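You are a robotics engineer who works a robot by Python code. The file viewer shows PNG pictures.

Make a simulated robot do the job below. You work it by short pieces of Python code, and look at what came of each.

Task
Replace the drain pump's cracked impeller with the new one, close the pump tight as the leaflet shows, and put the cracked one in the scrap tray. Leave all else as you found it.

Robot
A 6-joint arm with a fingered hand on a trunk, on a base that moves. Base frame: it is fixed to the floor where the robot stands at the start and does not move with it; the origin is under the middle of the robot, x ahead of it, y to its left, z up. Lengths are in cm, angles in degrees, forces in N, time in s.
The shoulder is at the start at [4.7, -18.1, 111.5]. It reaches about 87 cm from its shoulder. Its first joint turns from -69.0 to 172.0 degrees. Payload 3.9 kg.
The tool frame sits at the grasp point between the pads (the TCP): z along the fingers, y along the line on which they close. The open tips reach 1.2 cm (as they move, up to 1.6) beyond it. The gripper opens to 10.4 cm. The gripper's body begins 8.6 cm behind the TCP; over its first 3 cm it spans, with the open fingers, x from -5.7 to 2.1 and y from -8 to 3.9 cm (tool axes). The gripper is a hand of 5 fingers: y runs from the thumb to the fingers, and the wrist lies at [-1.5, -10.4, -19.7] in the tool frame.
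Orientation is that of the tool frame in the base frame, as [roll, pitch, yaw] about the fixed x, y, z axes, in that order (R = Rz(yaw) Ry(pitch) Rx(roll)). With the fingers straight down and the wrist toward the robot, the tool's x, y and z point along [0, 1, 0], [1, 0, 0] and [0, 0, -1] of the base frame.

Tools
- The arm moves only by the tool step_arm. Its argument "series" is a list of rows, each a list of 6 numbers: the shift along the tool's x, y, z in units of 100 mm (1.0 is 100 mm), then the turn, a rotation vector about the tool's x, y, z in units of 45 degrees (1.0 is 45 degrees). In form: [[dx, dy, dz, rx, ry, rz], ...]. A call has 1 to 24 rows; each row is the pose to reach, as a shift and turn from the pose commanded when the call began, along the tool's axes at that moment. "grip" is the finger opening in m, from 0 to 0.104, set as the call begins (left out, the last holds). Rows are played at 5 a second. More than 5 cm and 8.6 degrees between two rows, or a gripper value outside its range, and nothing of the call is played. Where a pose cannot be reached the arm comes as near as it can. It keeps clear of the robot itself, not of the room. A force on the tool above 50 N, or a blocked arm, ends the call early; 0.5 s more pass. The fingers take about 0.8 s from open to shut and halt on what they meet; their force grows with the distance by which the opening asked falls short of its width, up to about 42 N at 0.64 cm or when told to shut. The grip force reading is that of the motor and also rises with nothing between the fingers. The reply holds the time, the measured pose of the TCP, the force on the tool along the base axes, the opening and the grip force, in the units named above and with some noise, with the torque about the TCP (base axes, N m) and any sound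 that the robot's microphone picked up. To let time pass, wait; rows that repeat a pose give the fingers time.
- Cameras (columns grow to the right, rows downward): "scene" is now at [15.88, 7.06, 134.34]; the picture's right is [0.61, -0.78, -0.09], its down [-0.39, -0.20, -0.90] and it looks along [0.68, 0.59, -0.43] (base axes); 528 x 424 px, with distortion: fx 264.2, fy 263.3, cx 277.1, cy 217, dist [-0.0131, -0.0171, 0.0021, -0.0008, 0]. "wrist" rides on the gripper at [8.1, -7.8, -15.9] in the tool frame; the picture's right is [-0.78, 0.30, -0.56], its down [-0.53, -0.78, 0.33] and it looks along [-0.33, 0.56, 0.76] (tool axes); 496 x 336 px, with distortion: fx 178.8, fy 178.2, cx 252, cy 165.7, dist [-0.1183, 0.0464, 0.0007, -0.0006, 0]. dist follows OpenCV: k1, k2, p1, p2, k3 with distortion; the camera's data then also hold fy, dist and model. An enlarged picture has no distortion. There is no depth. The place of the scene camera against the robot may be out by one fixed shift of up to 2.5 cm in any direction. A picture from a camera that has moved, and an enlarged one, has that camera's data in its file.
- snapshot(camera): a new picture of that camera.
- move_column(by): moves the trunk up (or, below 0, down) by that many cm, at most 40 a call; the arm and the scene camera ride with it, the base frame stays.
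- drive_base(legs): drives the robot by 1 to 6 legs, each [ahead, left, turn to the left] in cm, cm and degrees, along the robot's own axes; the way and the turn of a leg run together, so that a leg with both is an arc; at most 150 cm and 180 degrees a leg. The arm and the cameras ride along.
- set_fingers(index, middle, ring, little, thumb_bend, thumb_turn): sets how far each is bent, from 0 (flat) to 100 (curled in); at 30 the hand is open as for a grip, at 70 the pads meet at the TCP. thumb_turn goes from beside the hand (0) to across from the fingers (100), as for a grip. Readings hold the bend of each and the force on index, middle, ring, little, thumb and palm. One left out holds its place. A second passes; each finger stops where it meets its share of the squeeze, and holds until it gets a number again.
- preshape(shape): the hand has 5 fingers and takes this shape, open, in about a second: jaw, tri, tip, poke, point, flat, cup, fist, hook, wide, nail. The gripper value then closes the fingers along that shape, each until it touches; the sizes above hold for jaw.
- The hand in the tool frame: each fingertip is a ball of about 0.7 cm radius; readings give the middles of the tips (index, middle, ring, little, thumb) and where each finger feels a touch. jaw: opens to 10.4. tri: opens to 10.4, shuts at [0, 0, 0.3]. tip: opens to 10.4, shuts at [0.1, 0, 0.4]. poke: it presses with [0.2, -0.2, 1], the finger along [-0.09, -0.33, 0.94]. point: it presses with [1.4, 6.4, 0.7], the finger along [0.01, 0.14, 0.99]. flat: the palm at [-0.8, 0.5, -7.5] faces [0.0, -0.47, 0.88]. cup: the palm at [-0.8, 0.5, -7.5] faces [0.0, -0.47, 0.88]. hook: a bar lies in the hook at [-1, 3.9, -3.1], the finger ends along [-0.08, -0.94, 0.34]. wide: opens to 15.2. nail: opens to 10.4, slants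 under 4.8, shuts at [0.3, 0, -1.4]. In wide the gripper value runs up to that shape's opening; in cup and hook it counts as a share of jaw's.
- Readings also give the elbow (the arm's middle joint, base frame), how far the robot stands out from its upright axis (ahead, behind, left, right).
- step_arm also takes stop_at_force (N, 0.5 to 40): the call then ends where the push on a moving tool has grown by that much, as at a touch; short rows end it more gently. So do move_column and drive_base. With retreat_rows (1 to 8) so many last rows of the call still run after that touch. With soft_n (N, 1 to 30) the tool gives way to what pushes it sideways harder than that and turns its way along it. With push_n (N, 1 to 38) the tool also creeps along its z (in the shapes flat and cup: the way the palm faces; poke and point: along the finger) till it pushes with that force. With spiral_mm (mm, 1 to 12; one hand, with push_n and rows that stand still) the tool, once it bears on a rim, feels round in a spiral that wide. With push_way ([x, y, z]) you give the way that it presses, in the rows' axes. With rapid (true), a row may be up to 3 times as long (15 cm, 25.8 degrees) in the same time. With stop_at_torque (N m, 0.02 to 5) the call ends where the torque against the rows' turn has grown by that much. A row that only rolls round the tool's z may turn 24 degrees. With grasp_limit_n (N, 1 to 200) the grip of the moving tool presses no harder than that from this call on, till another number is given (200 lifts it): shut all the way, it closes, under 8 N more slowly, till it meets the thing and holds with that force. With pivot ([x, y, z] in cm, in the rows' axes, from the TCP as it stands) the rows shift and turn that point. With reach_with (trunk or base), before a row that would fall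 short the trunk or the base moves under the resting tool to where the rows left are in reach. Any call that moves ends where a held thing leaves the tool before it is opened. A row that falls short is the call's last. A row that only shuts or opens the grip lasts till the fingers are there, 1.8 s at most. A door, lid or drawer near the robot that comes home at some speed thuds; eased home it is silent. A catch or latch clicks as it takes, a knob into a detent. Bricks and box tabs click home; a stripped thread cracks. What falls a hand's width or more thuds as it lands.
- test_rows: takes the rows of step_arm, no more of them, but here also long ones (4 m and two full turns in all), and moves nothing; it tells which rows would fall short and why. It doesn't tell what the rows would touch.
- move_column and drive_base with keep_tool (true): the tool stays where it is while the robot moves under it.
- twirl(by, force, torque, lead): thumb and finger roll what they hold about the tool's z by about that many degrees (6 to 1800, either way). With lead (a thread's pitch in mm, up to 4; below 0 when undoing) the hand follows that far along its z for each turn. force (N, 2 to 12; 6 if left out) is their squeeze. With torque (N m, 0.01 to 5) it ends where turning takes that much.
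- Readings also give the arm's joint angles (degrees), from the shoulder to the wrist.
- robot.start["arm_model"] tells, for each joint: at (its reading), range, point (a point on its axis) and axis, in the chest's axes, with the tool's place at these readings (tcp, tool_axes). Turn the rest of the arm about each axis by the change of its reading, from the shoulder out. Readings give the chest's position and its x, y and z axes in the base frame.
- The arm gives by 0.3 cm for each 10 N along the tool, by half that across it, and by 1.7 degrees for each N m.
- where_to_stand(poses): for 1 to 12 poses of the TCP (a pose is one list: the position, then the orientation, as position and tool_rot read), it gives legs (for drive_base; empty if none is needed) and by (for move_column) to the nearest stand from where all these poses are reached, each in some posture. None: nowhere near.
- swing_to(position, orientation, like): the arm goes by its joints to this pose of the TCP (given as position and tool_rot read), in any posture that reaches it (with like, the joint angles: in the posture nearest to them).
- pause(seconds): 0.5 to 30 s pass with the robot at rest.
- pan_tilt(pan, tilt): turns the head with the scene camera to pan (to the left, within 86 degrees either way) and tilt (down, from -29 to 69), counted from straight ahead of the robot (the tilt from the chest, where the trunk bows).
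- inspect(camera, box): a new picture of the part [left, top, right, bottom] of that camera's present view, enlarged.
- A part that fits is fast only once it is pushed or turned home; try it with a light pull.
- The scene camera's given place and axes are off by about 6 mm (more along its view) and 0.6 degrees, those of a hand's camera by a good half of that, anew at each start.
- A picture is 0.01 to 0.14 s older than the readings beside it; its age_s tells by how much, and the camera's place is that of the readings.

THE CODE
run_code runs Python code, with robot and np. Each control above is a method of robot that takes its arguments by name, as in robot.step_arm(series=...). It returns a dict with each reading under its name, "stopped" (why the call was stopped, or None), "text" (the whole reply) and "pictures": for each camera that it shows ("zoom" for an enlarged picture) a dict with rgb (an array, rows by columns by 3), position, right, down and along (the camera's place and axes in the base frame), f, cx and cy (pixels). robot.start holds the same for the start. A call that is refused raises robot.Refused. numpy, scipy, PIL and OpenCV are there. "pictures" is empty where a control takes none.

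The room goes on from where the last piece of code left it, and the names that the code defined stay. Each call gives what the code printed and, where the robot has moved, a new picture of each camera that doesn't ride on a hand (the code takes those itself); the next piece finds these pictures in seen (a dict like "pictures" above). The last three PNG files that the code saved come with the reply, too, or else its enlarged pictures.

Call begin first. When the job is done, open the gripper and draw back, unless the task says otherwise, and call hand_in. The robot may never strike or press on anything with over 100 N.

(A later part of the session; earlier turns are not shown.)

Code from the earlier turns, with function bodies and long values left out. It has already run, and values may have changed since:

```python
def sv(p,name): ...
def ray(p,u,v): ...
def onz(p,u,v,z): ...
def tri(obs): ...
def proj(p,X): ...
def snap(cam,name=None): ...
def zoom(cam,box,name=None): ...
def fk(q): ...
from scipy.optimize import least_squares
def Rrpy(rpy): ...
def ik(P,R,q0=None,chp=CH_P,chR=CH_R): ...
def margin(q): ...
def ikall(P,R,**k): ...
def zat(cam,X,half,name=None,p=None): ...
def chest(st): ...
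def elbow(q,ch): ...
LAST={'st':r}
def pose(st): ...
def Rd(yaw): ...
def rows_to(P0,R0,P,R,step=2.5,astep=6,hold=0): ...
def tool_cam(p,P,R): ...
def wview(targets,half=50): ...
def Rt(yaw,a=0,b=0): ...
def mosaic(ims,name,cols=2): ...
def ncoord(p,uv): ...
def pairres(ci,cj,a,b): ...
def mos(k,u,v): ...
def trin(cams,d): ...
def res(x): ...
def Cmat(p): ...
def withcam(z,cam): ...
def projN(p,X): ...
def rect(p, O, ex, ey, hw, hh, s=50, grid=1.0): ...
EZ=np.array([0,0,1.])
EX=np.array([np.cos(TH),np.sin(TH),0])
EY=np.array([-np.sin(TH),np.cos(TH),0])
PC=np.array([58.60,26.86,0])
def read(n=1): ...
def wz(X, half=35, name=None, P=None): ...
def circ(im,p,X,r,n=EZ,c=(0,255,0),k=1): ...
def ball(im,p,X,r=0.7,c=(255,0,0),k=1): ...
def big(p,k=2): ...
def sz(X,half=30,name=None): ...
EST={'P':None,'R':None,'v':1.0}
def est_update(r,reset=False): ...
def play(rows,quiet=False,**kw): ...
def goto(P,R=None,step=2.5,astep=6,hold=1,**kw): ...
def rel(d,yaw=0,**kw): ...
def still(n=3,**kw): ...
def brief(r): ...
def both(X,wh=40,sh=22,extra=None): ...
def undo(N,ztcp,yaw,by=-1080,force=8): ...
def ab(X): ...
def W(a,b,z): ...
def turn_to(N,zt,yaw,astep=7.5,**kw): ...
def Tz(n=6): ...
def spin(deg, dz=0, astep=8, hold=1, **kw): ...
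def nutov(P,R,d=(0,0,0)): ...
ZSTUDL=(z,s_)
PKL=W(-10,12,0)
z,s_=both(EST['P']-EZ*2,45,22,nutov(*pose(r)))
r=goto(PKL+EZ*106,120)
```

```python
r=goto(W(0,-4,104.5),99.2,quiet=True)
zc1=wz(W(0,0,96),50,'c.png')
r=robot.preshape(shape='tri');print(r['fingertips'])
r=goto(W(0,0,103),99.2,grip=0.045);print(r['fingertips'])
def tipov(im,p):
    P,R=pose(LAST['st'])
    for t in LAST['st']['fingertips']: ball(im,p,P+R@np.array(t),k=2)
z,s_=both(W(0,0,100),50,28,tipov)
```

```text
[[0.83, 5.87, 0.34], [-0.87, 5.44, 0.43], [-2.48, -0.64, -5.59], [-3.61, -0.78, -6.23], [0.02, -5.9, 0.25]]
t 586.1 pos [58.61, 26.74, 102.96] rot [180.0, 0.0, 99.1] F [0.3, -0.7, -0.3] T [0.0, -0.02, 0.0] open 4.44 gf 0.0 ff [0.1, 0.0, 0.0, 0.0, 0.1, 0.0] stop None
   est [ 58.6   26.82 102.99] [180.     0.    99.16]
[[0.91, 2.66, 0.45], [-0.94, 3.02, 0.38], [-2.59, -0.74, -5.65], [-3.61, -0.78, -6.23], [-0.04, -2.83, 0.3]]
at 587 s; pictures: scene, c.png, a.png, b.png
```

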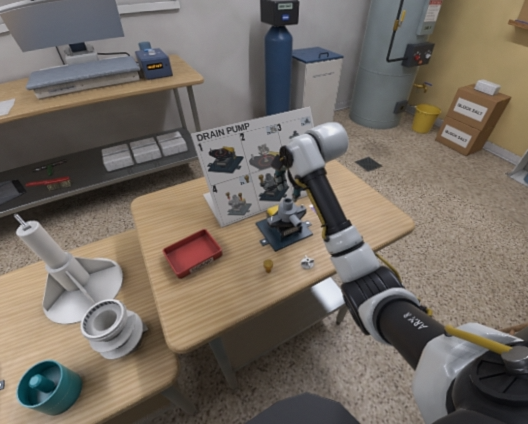

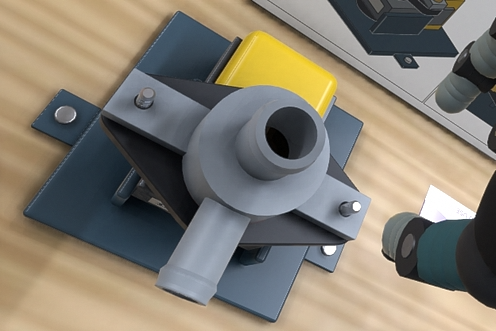

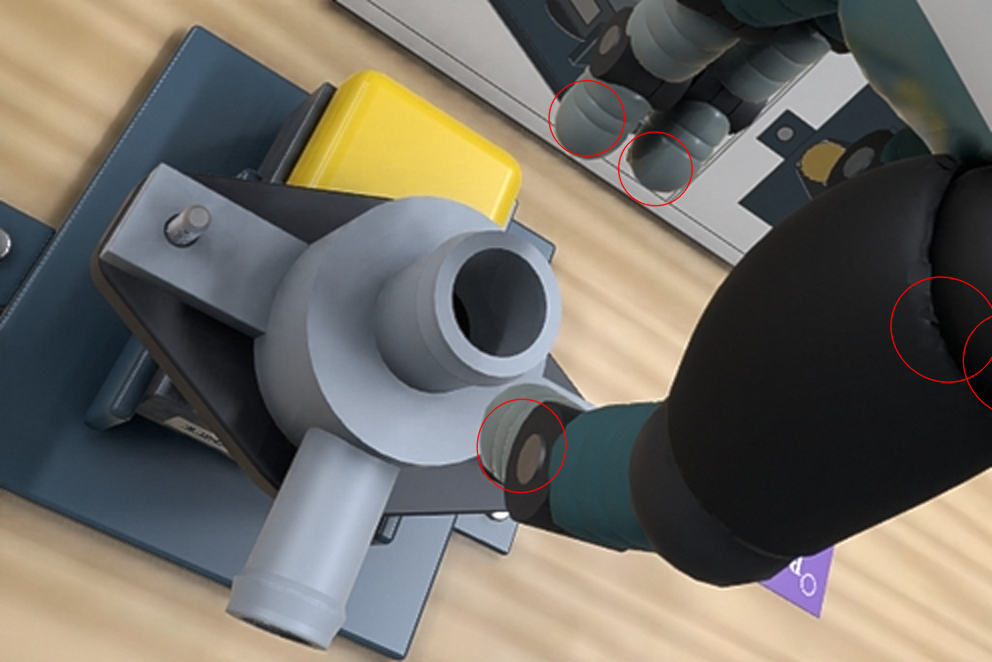

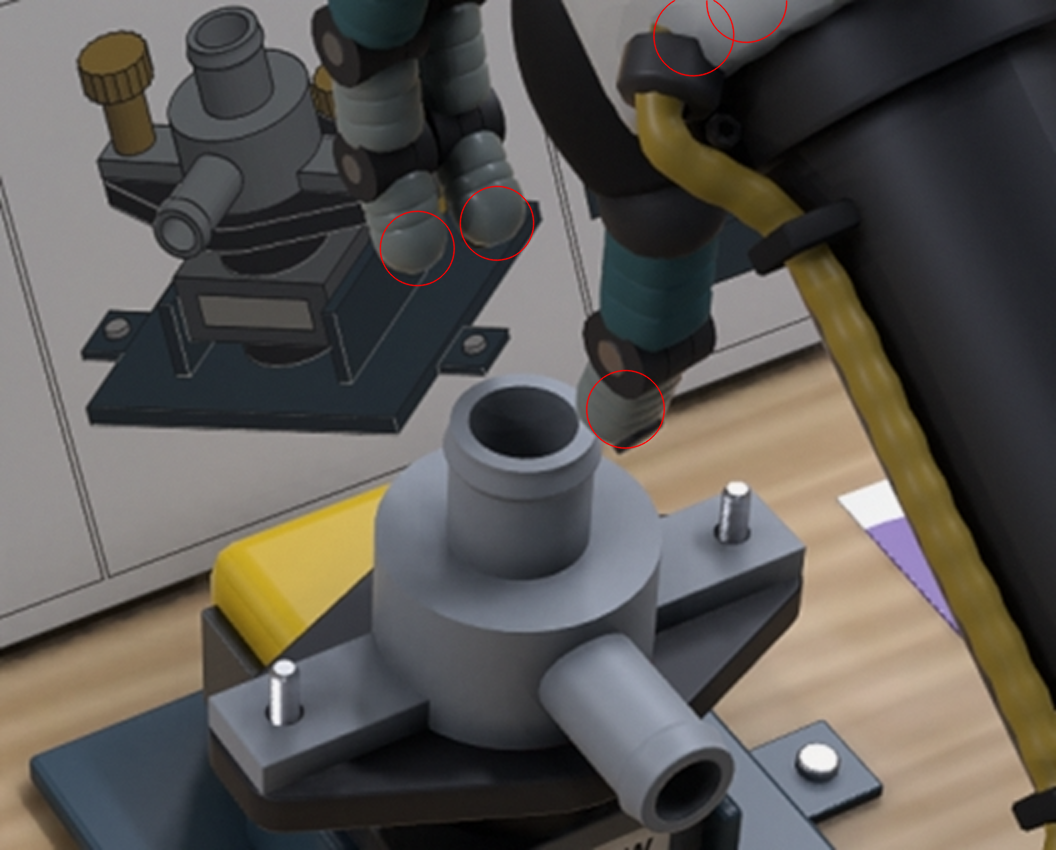

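```python
SEAT0=(z,s_)
r=goto(W(0,0,98.75),99.2,step=0.6,stop_at_force=4)
r=still(6,grip=0.0,grasp_limit_n=15);print(r['fingertips'])
z,s_=both(W(0,0,97),50,28);GRIPCOV=(z,s_);COVPOSE=(EST['P'].copy(),EST['R'].copy())
```

```text
t 589.6 pos [58.52, 26.77, 98.74] rot [-180.0, -0.1, 99.4] F [-0.5, 0.0, -0.1] T [0.0, -0.01, -0.01] open 4.43 gf 0.0 ff [0.0, 0.0, 0.0, 0.0, 0.0, 0.0] stop None
   est [58.57 26.83 98.75] [-180.     -0.03   99.27]
t 591.9 pos [58.54, 26.94, 98.8] rot [-180.0, -0.1, 99.4] F [0.4, 0.4, 0.2] T [-0.01, 0.0, 0.01] open 1.94 gf 14.9 ff [7.0, 6.7, 0.0, 0.1, 14.1, 0.0] stop None
   > mean force: [0.0, -0.01, 0.08]
   > touch: [[0.68, 1.25, 0.46], [-0.73, 1.09, 0.42], -, -, [0.09, -1.36, 0.31]]
   est [58.56 26.86 98.76] [-180.     -0.05   99.3 ]
[[0.91, 1.52, 0.35], [-0.86, 1.42, 0.35], [-2.48, -0.6, -6.57], [-3.77, -0.61, -7.06], [0.01, -1.88, 0.3]]
at 592 s; pictures: scene, a.png, b.png
```

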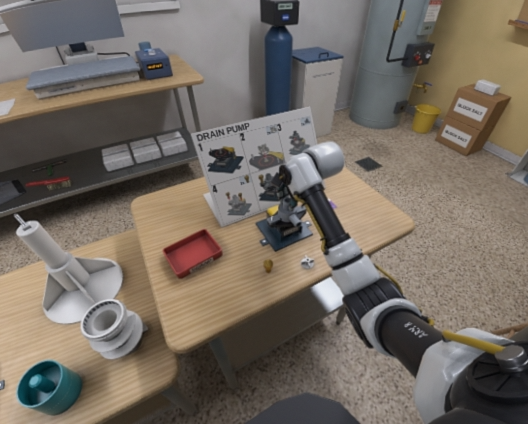

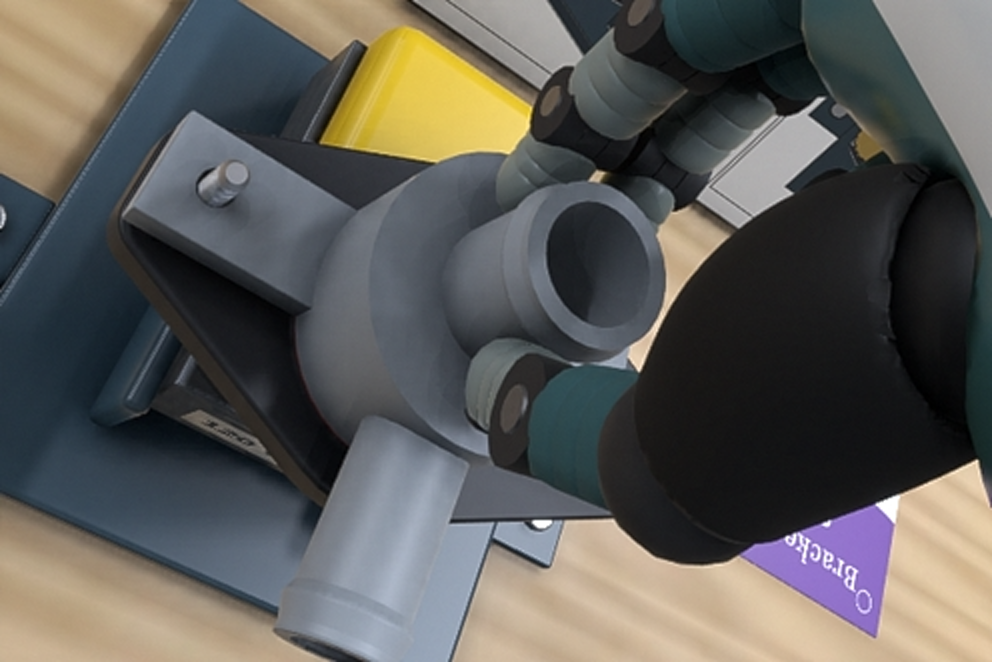

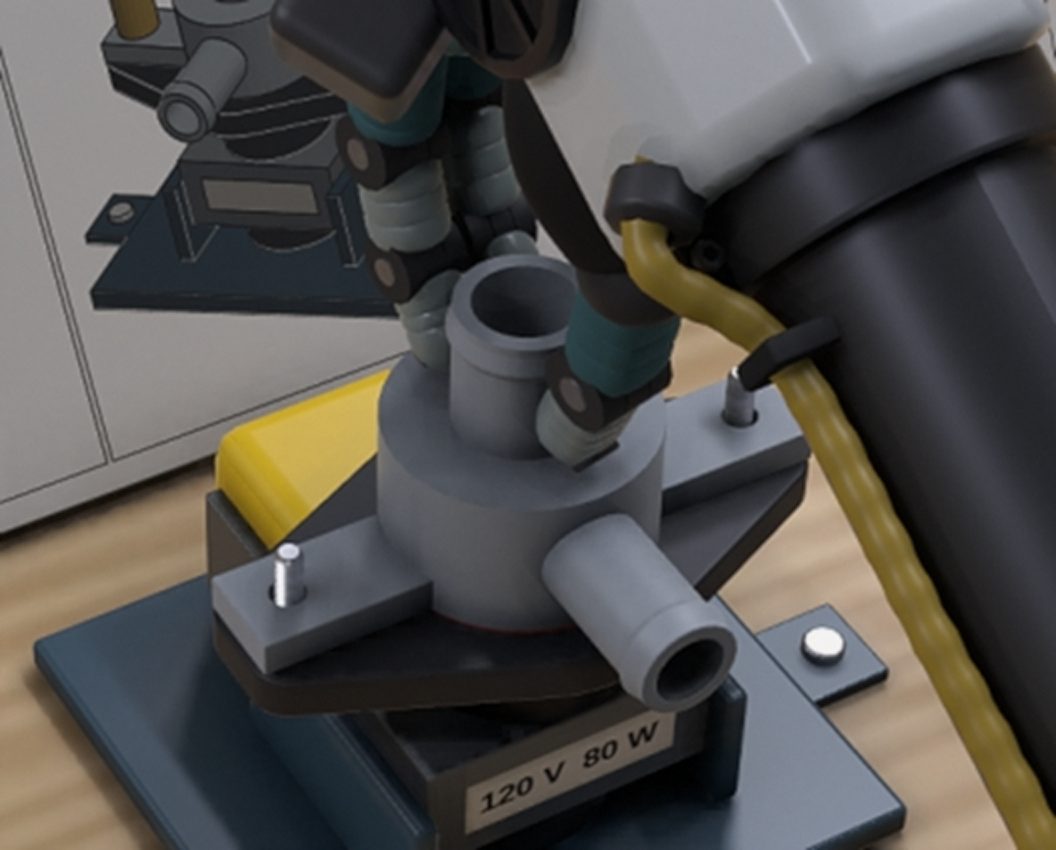

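```python
r=rel([0,0,1.0],step=0.2,hold=3,stop_at_force=8)
if not r['stopped']: r=rel([0,0,1.5],step=0.25,hold=3,stop_at_force=8)
if not r['stopped']: r=rel([0,0,2.5],step=0.5,hold=3,stop_at_force=8)
z,s_=both(W(0,0,98),55,30);COVUP=(z,s_)
```

```text
t 594.2 pos [58.71, 26.8, 99.78] rot [-180.0, -0.1, 99.4] F [-0.7, 0.3, -0.9] T [0.01, -0.02, 0.02] open 1.95 gf 15.3 ff [6.9, 6.8, 0.0, 0.0, 14.2, 0.0] stop None
   > mean force: [-0.85, 0.41, -0.56]
   > touch: [[0.68, 1.19, 0.42], [-0.68, 1.13, 0.43], -, -, [0.05, -1.39, 0.4]]
   est [58.6  26.84 99.77] [-180.     -0.06   99.33]
t 596.4 pos [58.55, 26.92, 101.23] rot [-180.0, -0.1, 99.4] F [-0.3, -0.7, -1.0] T [0.01, 0.03, -0.02] open 1.93 gf 15.0 ff [7.1, 6.9, 0.1, 0.1, 13.6, 0.0] stop None
   > mean force: [-0.09, 0.06, -0.32]
   > touch: [[0.7, 1.13, 0.36], [-0.67, 1.05, 0.37], -, -, [0.09, -1.39, 0.23]]
   est [ 58.59  26.86 101.26] [-180.     -0.07   99.35]
t 598.4 pos [58.65, 26.9, 103.79] rot [-180.0, -0.1, 99.4] F [0.0, -0.8, -0.4] T [0.01, -0.02, 0.01] open 1.92 gf 15.0 ff [7.0, 6.6, 0.1, 0.0, 13.3, 0.0] stop None
   > mean force: [0.01, 0.11, -0.47]
   > touch: [[0.7, 1.13, 0.44], [-0.76, 1.12, 0.38], -, -, [-0.02, -1.41, 0.2]]
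   est [ 58.6   26.87 103.77] [-180.     -0.08   99.36]
at 599 s; pictures: scene, a.png, b.png
```

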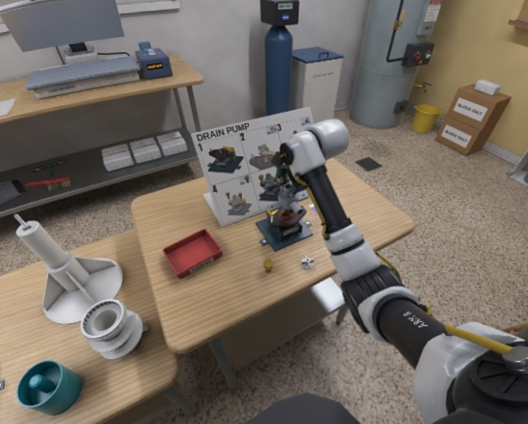

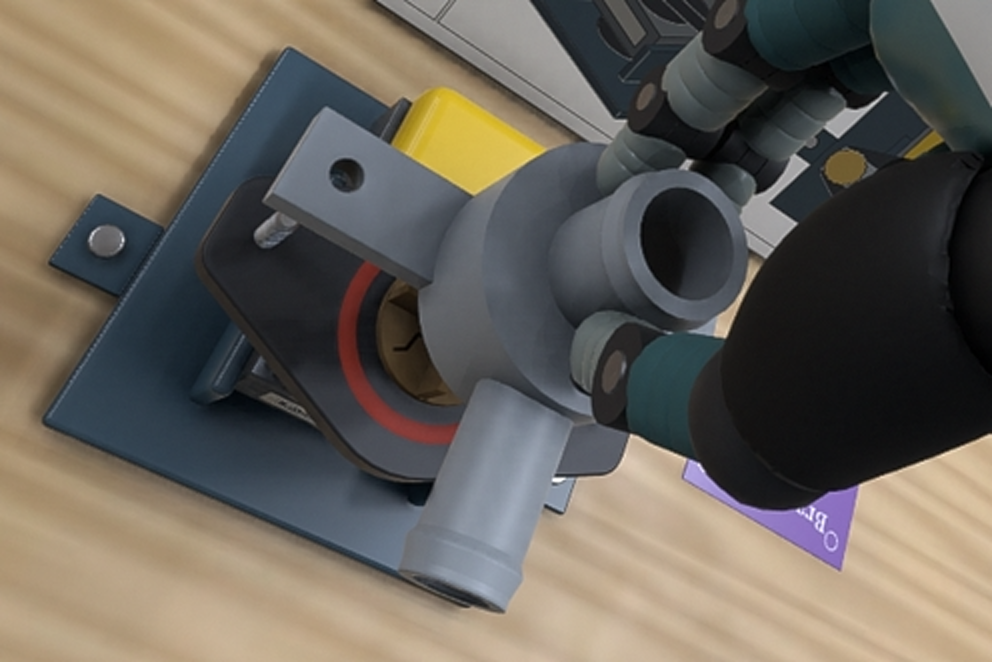

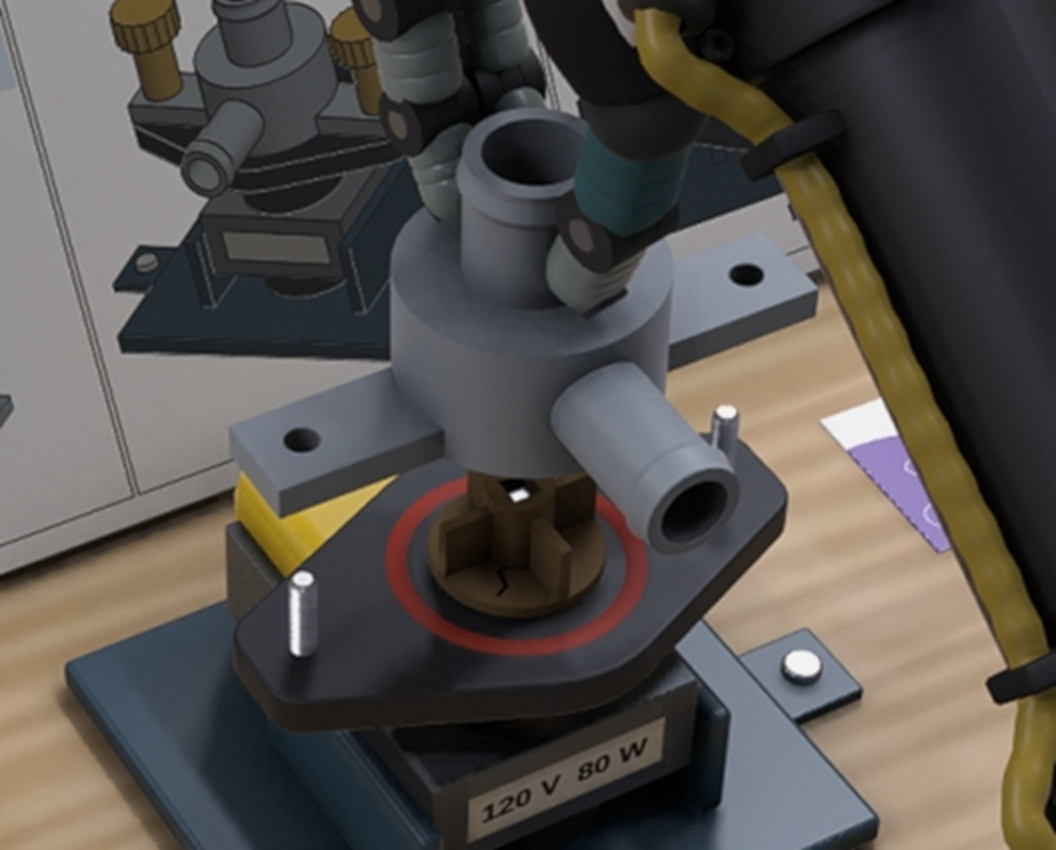

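```python
PKC=W(-7.5,-22,0)
goto(PKC+EZ*103.8,99.3,step=1.5,quiet=True);goto(PKC+EZ*92.2,99.3,step=1.5,quiet=True)
r=rel([0,0,-2.0],step=0.1,hold=0,stop_at_force=3)
r=still(5)
z,s_=both(EST['P']-EZ*2,55,28)
```

```text
t 609.0 pos [54.55, 4.0, 90.81] rot [-179.8, 0.4, 99.3] F [0.2, 0.2, 0.6] T [-0.01, -0.05, 0.0] open 1.81 gf 15.3 ff [8.6, 6.7, 0.1, 0.1, 14.0, 0.1] stop stopped in row 19: the force on the tool changed by as much as was asked; the commanded pose now lies on the row's line, as far along as the tool got
   > touch: [[0.66, 1.22, 0.43], [-0.6, 1.08, 0.41], -, -, [0.12, -1.38, 0.25]]
   > stopped in row 19: the force on the tool changed by as much as was asked; the commanded pose now lies on the row's line, as far along as the tool got
   est [54.55  4.   90.81] [-179.8    0.4   99.3]
t 610.1 pos [54.54, 4.0, 90.81] rot [-179.8, 0.4, 99.3] F [1.5, 0.1, 0.8] T [0.03, -0.02, -0.02] open 1.81 gf 15.3 ff [8.6, 6.6, 0.1, 0.0, 13.9, 0.0] stop None
   > mean force: [0.23, -0.22, 0.68]
   > touch: [[0.75, 1.15, 0.44], [-0.7, 1.16, 0.47], -, -, [0.05, -1.4, 0.29]]
   est [54.54  4.   90.81] [-179.8    0.4   99.3]
at 611 s; pictures: scene, a.png, b.png
```

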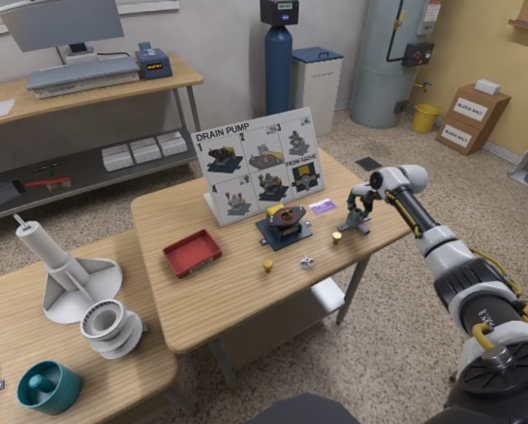

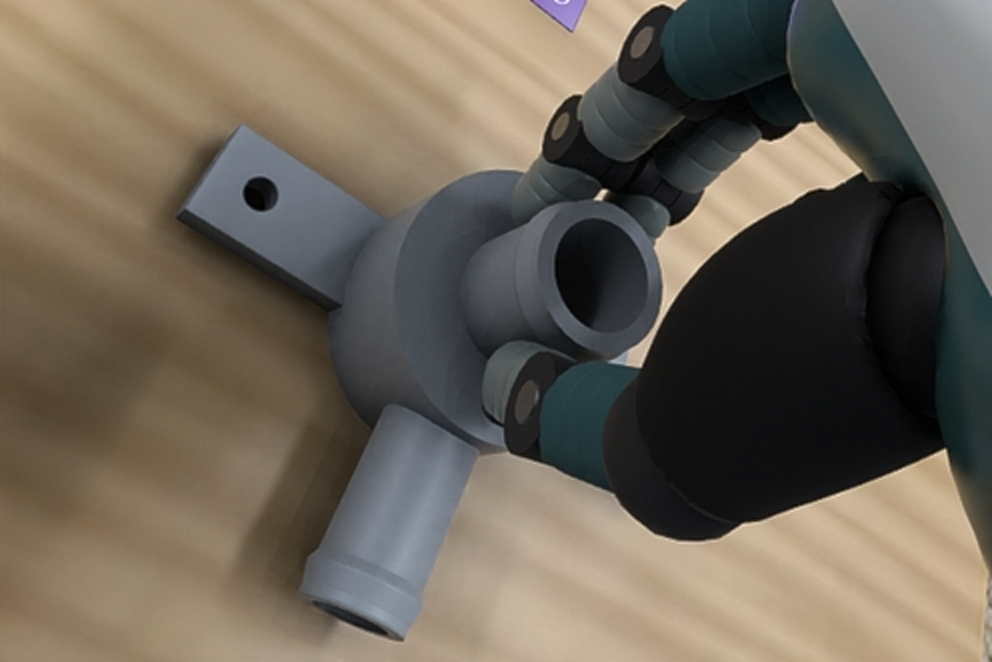

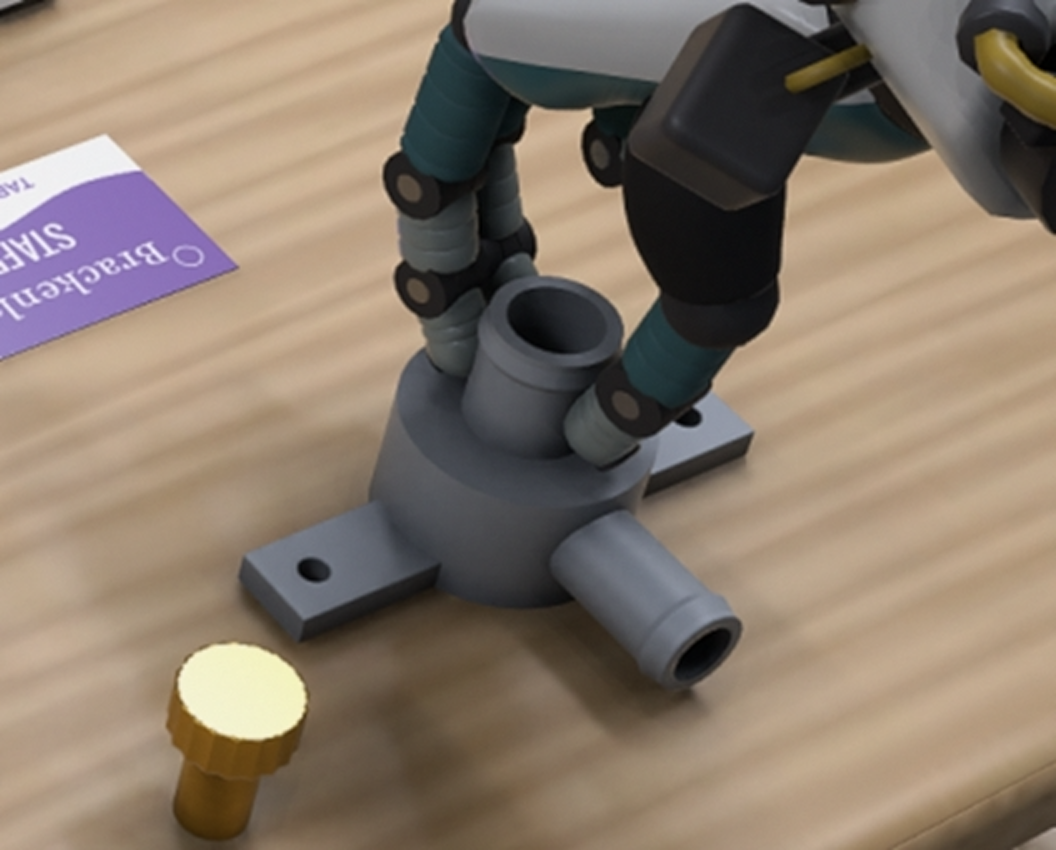

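```python
r=still(4,grip=0.032,quiet=True);r=still(3,grip=0.046,quiet=True)
PKC_pose=(EST['P'].copy(),EST['R'].copy());zc,sc=both(EST['P']-EZ*2,55,28);COVPARK=(zc,sc)
rel([0,0,5],step=0.8,quiet=True);goto(PKC+EZ*103,99.3,quiet=True)
r=robot.preshape(shape='tip')
OV=[]
for P,yaw in [(W(7,-8.5,101),99.2),(W(0,-8,99.5),130),(W(-5,-7,98),99.2)]:
    goto(P,yaw,quiet=True,grip=0.04);OV.append(wz(W(0,0,95.5),32))
s_=sz(W(0,0,95),16);OVS=s_
mosaic(OV+[s_],'c.png')
```

```text
at 625 s; pictures: scene, a.png, b.png, c.png
```

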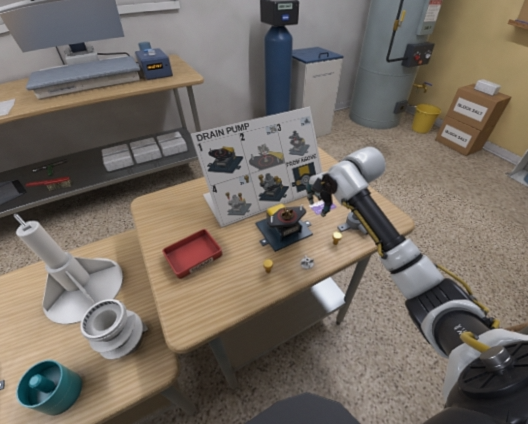

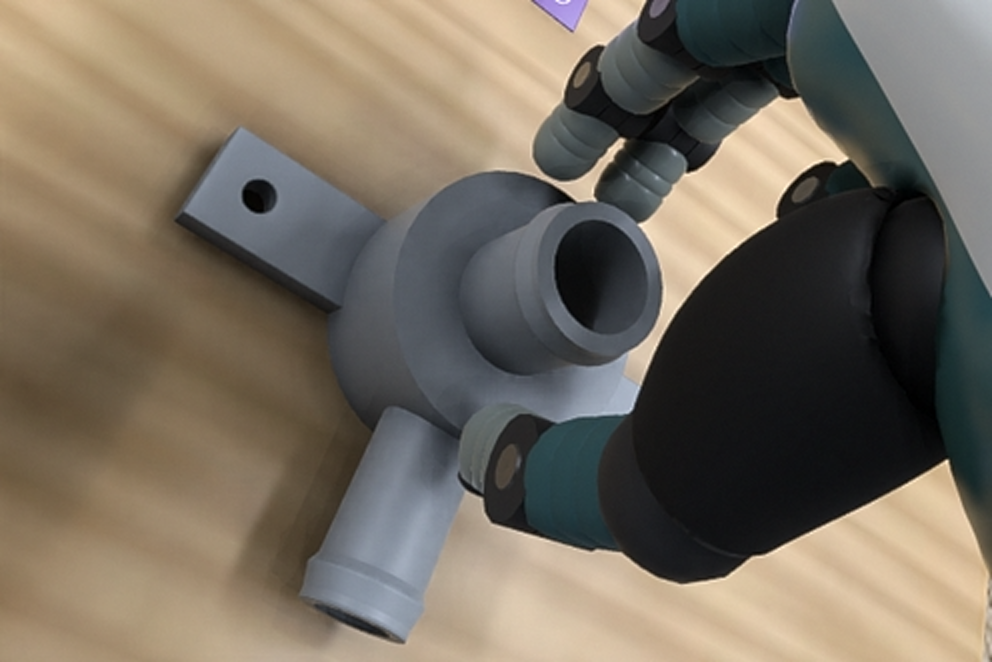

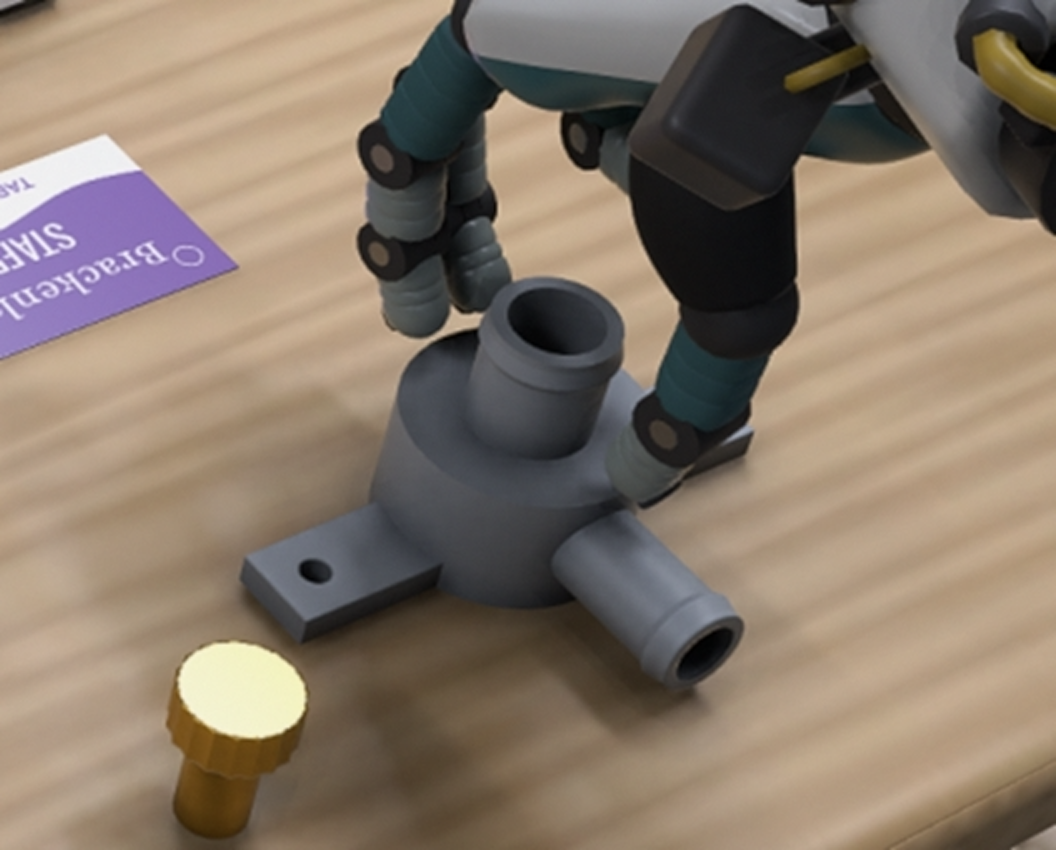

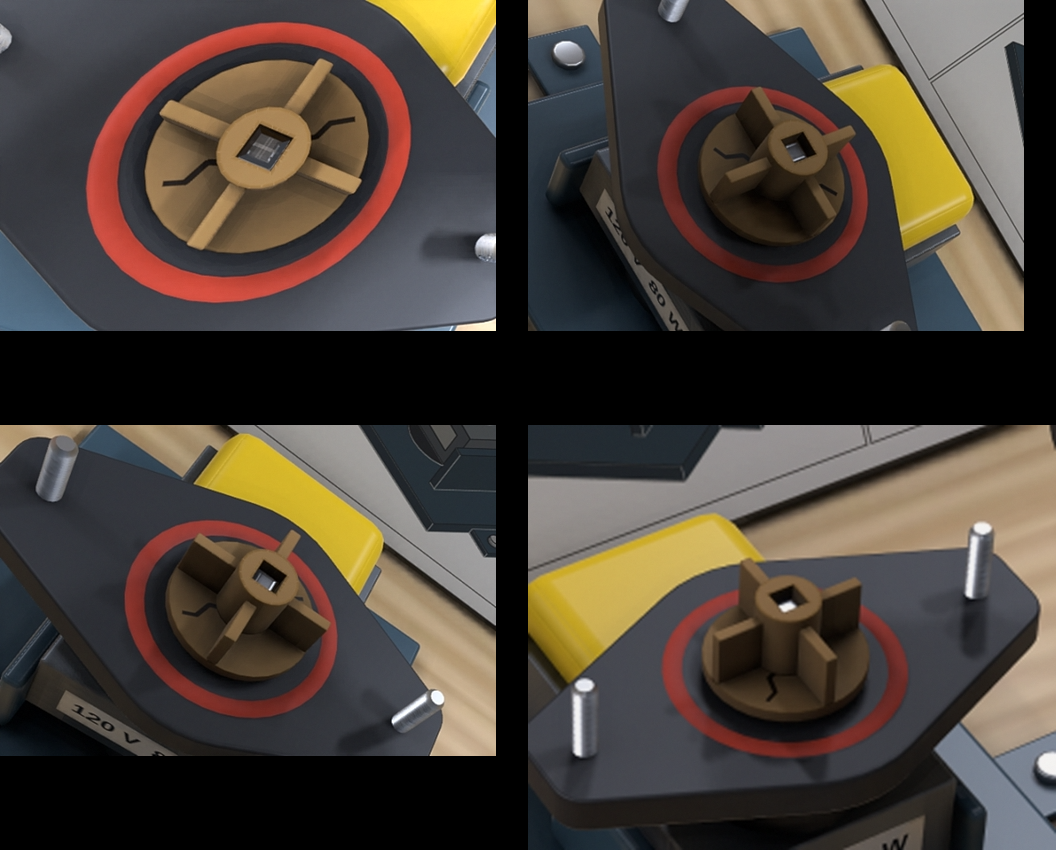

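```python
X,e=tri([(OV[0],264,147),(OV[1],797-528,148),(OV[2],269,576-425)]);print(ab(X),e)
print('studL',ab(tri([(OV[2],63,446-425),(zc1,147,94),(SEAT0[0],97,108),(ZSTUDL[0],188.5,173)])[0]))
print('studR',ab(tri([(OV[2],436,698-425),(zc1,356,206),(OV[0],489,246)])[0]))
mosaic([rect(p,W(0,0,X[2]),-EY,EX,2.5,2.5,100,0.5) for p in OV+[OVS]],'a.png')
```

```text
[ 0.15  0.04 96.08] [0.16, 0.03, 0.16]
studL [ 0.23  5.21 95.6 ]
studR [ 0.01 -4.97 96.17]
at 625 s; pictures: a.png
```

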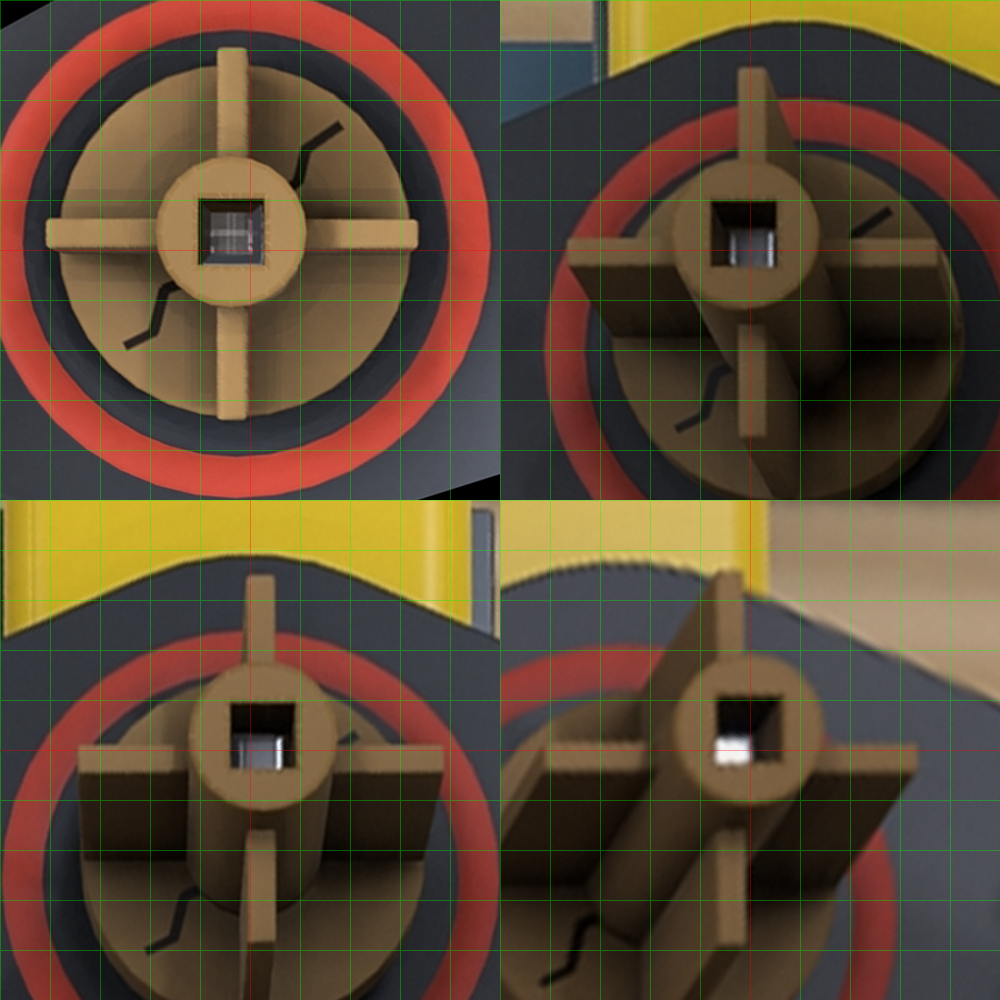

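```python
from scipy.ndimage import map_coordinates, gaussian_filter
def redness(p):
    a=np.asarray(p['rgb']).astype(float)
    return gaussian_filter(a[...,0]-1.55*a[...,1]+0.25*a[...,2]*0,0.6), a
def ring_edges(p,C,r_in,r_out,off=np.zeros(3)):
    a=np.asarray(p['rgb']).astype(float);R_=gaussian_filter(a[...,0],0.5);Gc=gaussian_filter(a[...,1],0.5);B=gaussian_filter(a[...,2],0.5)
    rr=np.arange(r_in-0.45,r_out+0.45,0.01);out=[]
    for t in np.radians(np.arange(0,360,3)):
        d=np.array([np.cos(t),np.sin(t),0]);uv=projN(p,C+off+rr[:,None]*d)
        if uv.min()<2 or uv[:,0].max()>a.shape[1]-3 or uv[:,1].max()>a.shape[0]-3: continue
        r_,g_,b_=[map_coordinates(c,[uv[:,1],uv[:,0]],order=1) for c in (R_,Gc,B)]
        red=(r_>1.9*g_)&(r_>50)&(g_<1.35*b_+5)
        if not 25<red.sum()<55: continue
        idx=np.where(red)[0]
        if idx[-1]-idx[0]+1!=len(idx): continue
        s=r_-b_;top=np.median(s[idx]);
        for side,(i0,st) in enumerate(((idx[len(idx)//2],-1),(idx[len(idx)//2],1))):
            e=idx[0]-9 if st<0 else idx[-1]+9
            if e<0 or e>=len(rr): continue
            if not(b_[e]>r_[e]-2 and r_[e]<110 and b_[e]<1.45*r_[e]+5 and abs(g_[e]-r_[e])<8): continue
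            h=(top+s[e])/2;i=i0
            while s[i]>h and i!=e: i+=st
            f=(s[i-st]-h)/(s[i-st]-s[i]+1e-9);out.append((side,*(uv[i-st]+(uv[i]-uv[i-st])*f)))
    return np.array(out)
def backz(p,uv,z,off=np.zeros(3)):
    n=ncoord(p,uv)@np.array([p['right'],p['down'],p['along']]);o=np.array(p['position'])+off
    return o+n*((z-o[2])/n[:,2])[:,None]
ZPL=94.15
for p in OV+[OVS]:
    E=ring_edges(p,W(0,0,ZPL),2.25,2.7);X=backz(p,E[:,1:],ZPL)
    f=lambda x: np.linalg.norm(X[:,:2]-x[:2],axis=1)-np.where(E[:,0]==0,x[2],x[3])
    s=least_squares(f,[*PC[:2],2.25,2.7],loss='soft_l1',f_scale=0.02);print(len(E),ab(np.r_[s.x[:2],0]),s.x[2:].round(3),np.std(s.fun).round(3),ab(p['position']))
```

```text
218 [0.18 0.19 0.  ] [2.33 2.78] 0.003 [ -1.04  -0.37 116.76]
209 [0.02 0.01 0.  ] [2.33 2.78] 0.005 [-11.13  -5.15 115.27]
202 [-0.02 -0.11  0.  ] [2.31 2.76] 0.003 [-12.95   0.96 113.85]
182 [-0.03  0.18  0.  ] [2.36 2.81] 0.01 [-47.58  30.72 150.69]
at 625 s; pictures: none, as the robot has not moved
```

```python
def ringfix(p,fixz=None,verbose=True):
    # returns offset to add to the camera (and tool) position so that the seal lies at its nominal place
    off=np.zeros(3)
    for it in range(2):
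        E=ring_edges(p,W(0,0,ZPL),2.33,2.78,-off)
        def f(x):
            o=np.r_[x[:2],x[2] if fixz is None else fixz]
            X=backz(p,E[:,1:],ZPL,o);return np.r_[np.linalg.norm(X[:,:2]-PC[:2],axis=1)-np.where(E[:,0]==0,2.33,2.78),x[2]*0.02]
        s=least_squares(f,off,loss='soft_l1',f_scale=0.01);off=np.r_[s.x[:2],s.x[2] if fixz is None else fixz]
    if verbose: print('ring n',len(E),'off',off.round(3),'rms',np.std(s.fun).round(3),'tool at',ab(p['P']+off).round(3) if 'P' in p else '')
    return off
goto(W(0,-3,101),144.2,quiet=True,grip=0.03)
r=goto(W(0,0,99.5),144.2,quiet=True)
z=wz(W(0,0,95.5),32,'c.png');off=ringfix(z)
r=rel([0,0,-2.0],step=0.5,quiet=True)
z,s_=both(W(0,0,95.5),32,18);off=ringfix(z);print(ab(EST['P']))
```

```text
ring n 180 off [-0.11 -0.2  -0.03] rms 0.004 tool at [ 0.01 -0.1  99.58]
ring n 167 off [ 0.03 -0.22  0.01] rms 0.004 tool at [-0.08  0.02 97.48]
[ 0.01  0.09 97.52]
at 630 s; pictures: scene, c.png, a.png, b.png
```

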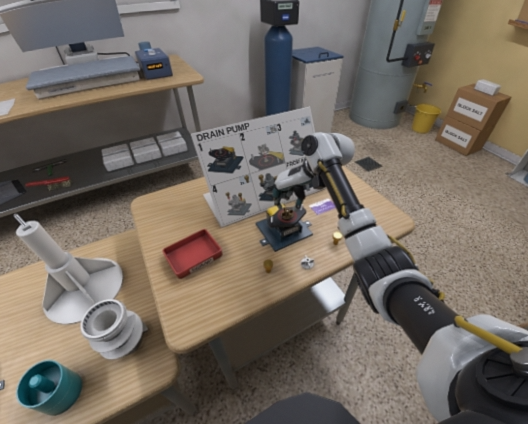

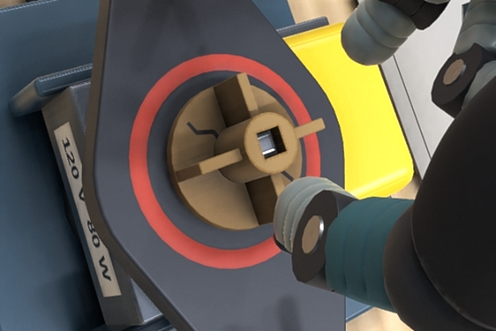

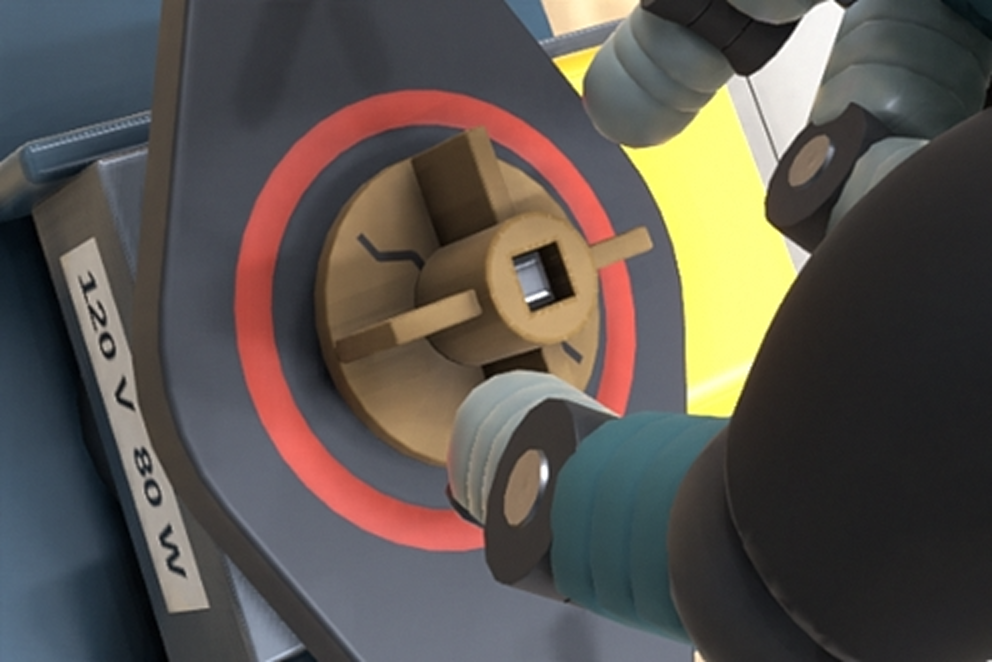

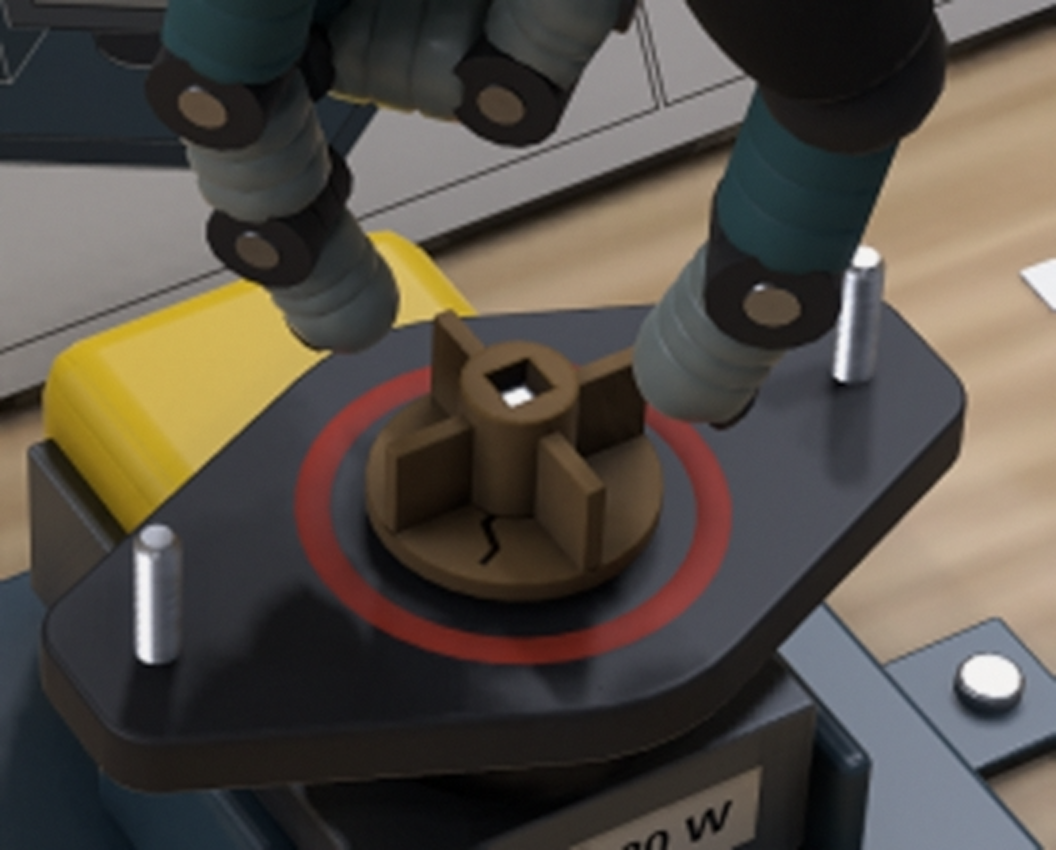

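```python
def shifted(p,off):
    q=dict(p);q['position']=np.array(p['position'])+off;return q
zr=shifted(z,off);sr=shifted(s_,ringfix(s_,0.0))
SEATED=(zr,sr)
o1=shifted(OV[1],ringfix(OV[1]));o2=shifted(OV[2],ringfix(OV[2]))
mosaic([rect(o2,W(-0.135,0,95),-EY,EZ,2.5,2,110,0.5),rect(sr,W(-0.135,0,95),-EY,EZ,2.5,2,110,0.5),rect(zr,W(-0.135,0,95),-EY,EZ,2.5,2,110,0.5),rect(sr,W(0,0.135,95),-EX,EZ,2.5,2,110,0.5)],'a.png')
```

```text
ring n 175 off [ 0.06 -0.18  0.  ] rms 0.017 tool at 
ring n 207 off [-0.03 -0.01  0.01] rms 0.006 tool at [-0.07 -8.   99.46]
ring n 200 off [-0.1   0.1   0.16] rms 0.004 tool at [-4.99 -7.03 98.18]
at 630 s; pictures: a.png
```

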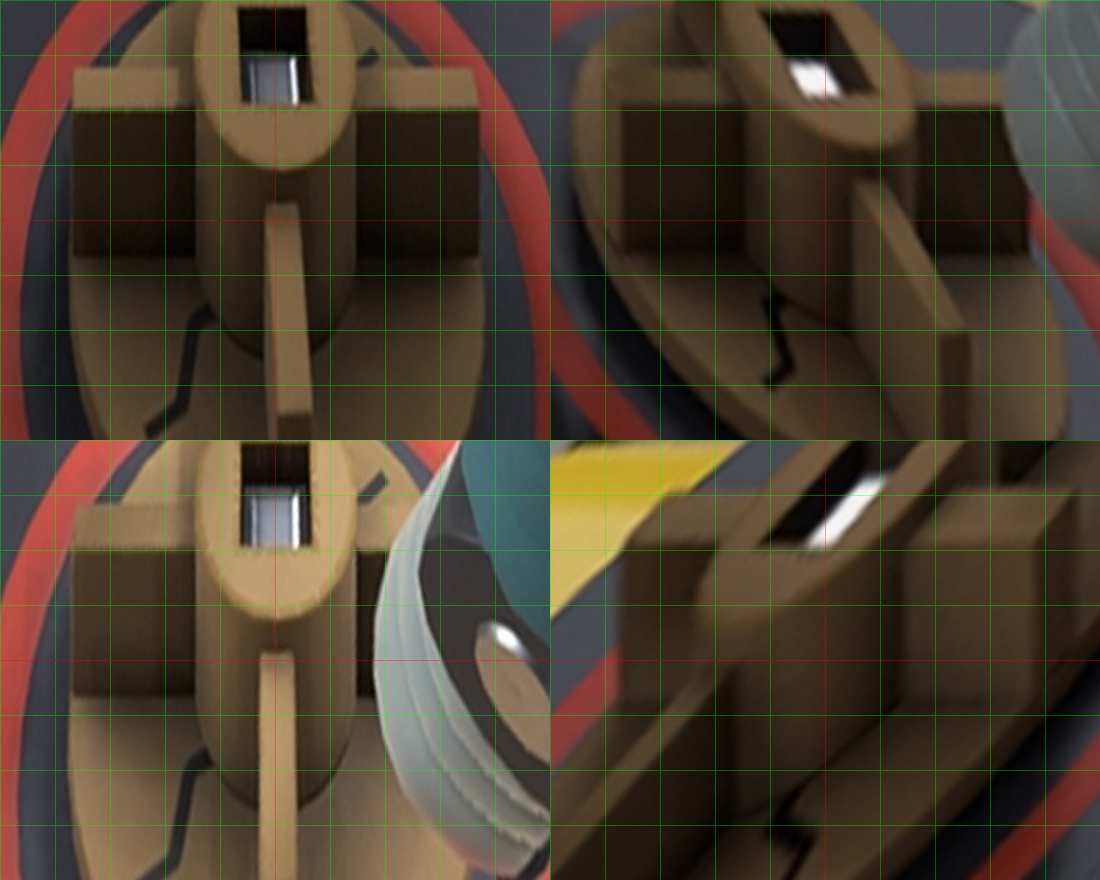

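```python
r=rel(0.06*EX-0.0*EY-1.43*EZ,step=0.3,stop_at_force=3)
z=wz(W(0,0,95.5),32);off=ringfix(z)
r=still(6,grip=0.0,grasp_limit_n=12);print(r['fingertips'])
z,s_=both(W(0,0,95.5),32,18);off=ringfix(z);OLDGRIP=(z,s_,off)
```

```text
t 631.7 pos [58.55, 26.9, 96.14] rot [179.8, -0.1, 144.0] F [0.4, -0.5, 0.5] T [-0.01, 0.0, 0.0] open 3.03 gf 0.1 ff [0.0, 0.0, 0.0, 0.0, 0.0, 0.1] stop None
   est [58.62 26.95 96.1 ] [179.89  -0.03 144.07]
ring n 119 off [ 0.06 -0.15 -0.  ] rms 0.005 tool at [ 0.01 -0.13 96.15]
t 634.4 pos [58.69, 26.82, 96.11] rot [179.8, 0.0, 144.0] F [1.6, 0.1, -0.5] T [0.0, -0.01, -0.03] open 1.24 gf 12.0 ff [10.7, 0.0, 0.0, 0.0, 10.0, 0.0] stop None
   > mean force: [0.49, 0.16, 0.06]
   > touch: [[0.24, 0.66, 0.41], -, -, -, [0.1, -0.81, 0.36]]
   est [58.64 26.92 96.1 ] [179.87  -0.02 144.05]
[[0.09, 1.06, 0.42], [-0.78, -0.35, -5.69], [-2.55, -0.62, -6.35], [-3.67, -0.65, -6.87], [0.07, -1.28, 0.24]]
ring n 106 off [ 0.03 -0.13  0.06] rms 0.004 tool at [ 0.09 -0.19 96.17]
at 635 s; pictures: scene, a.png, b.png
```

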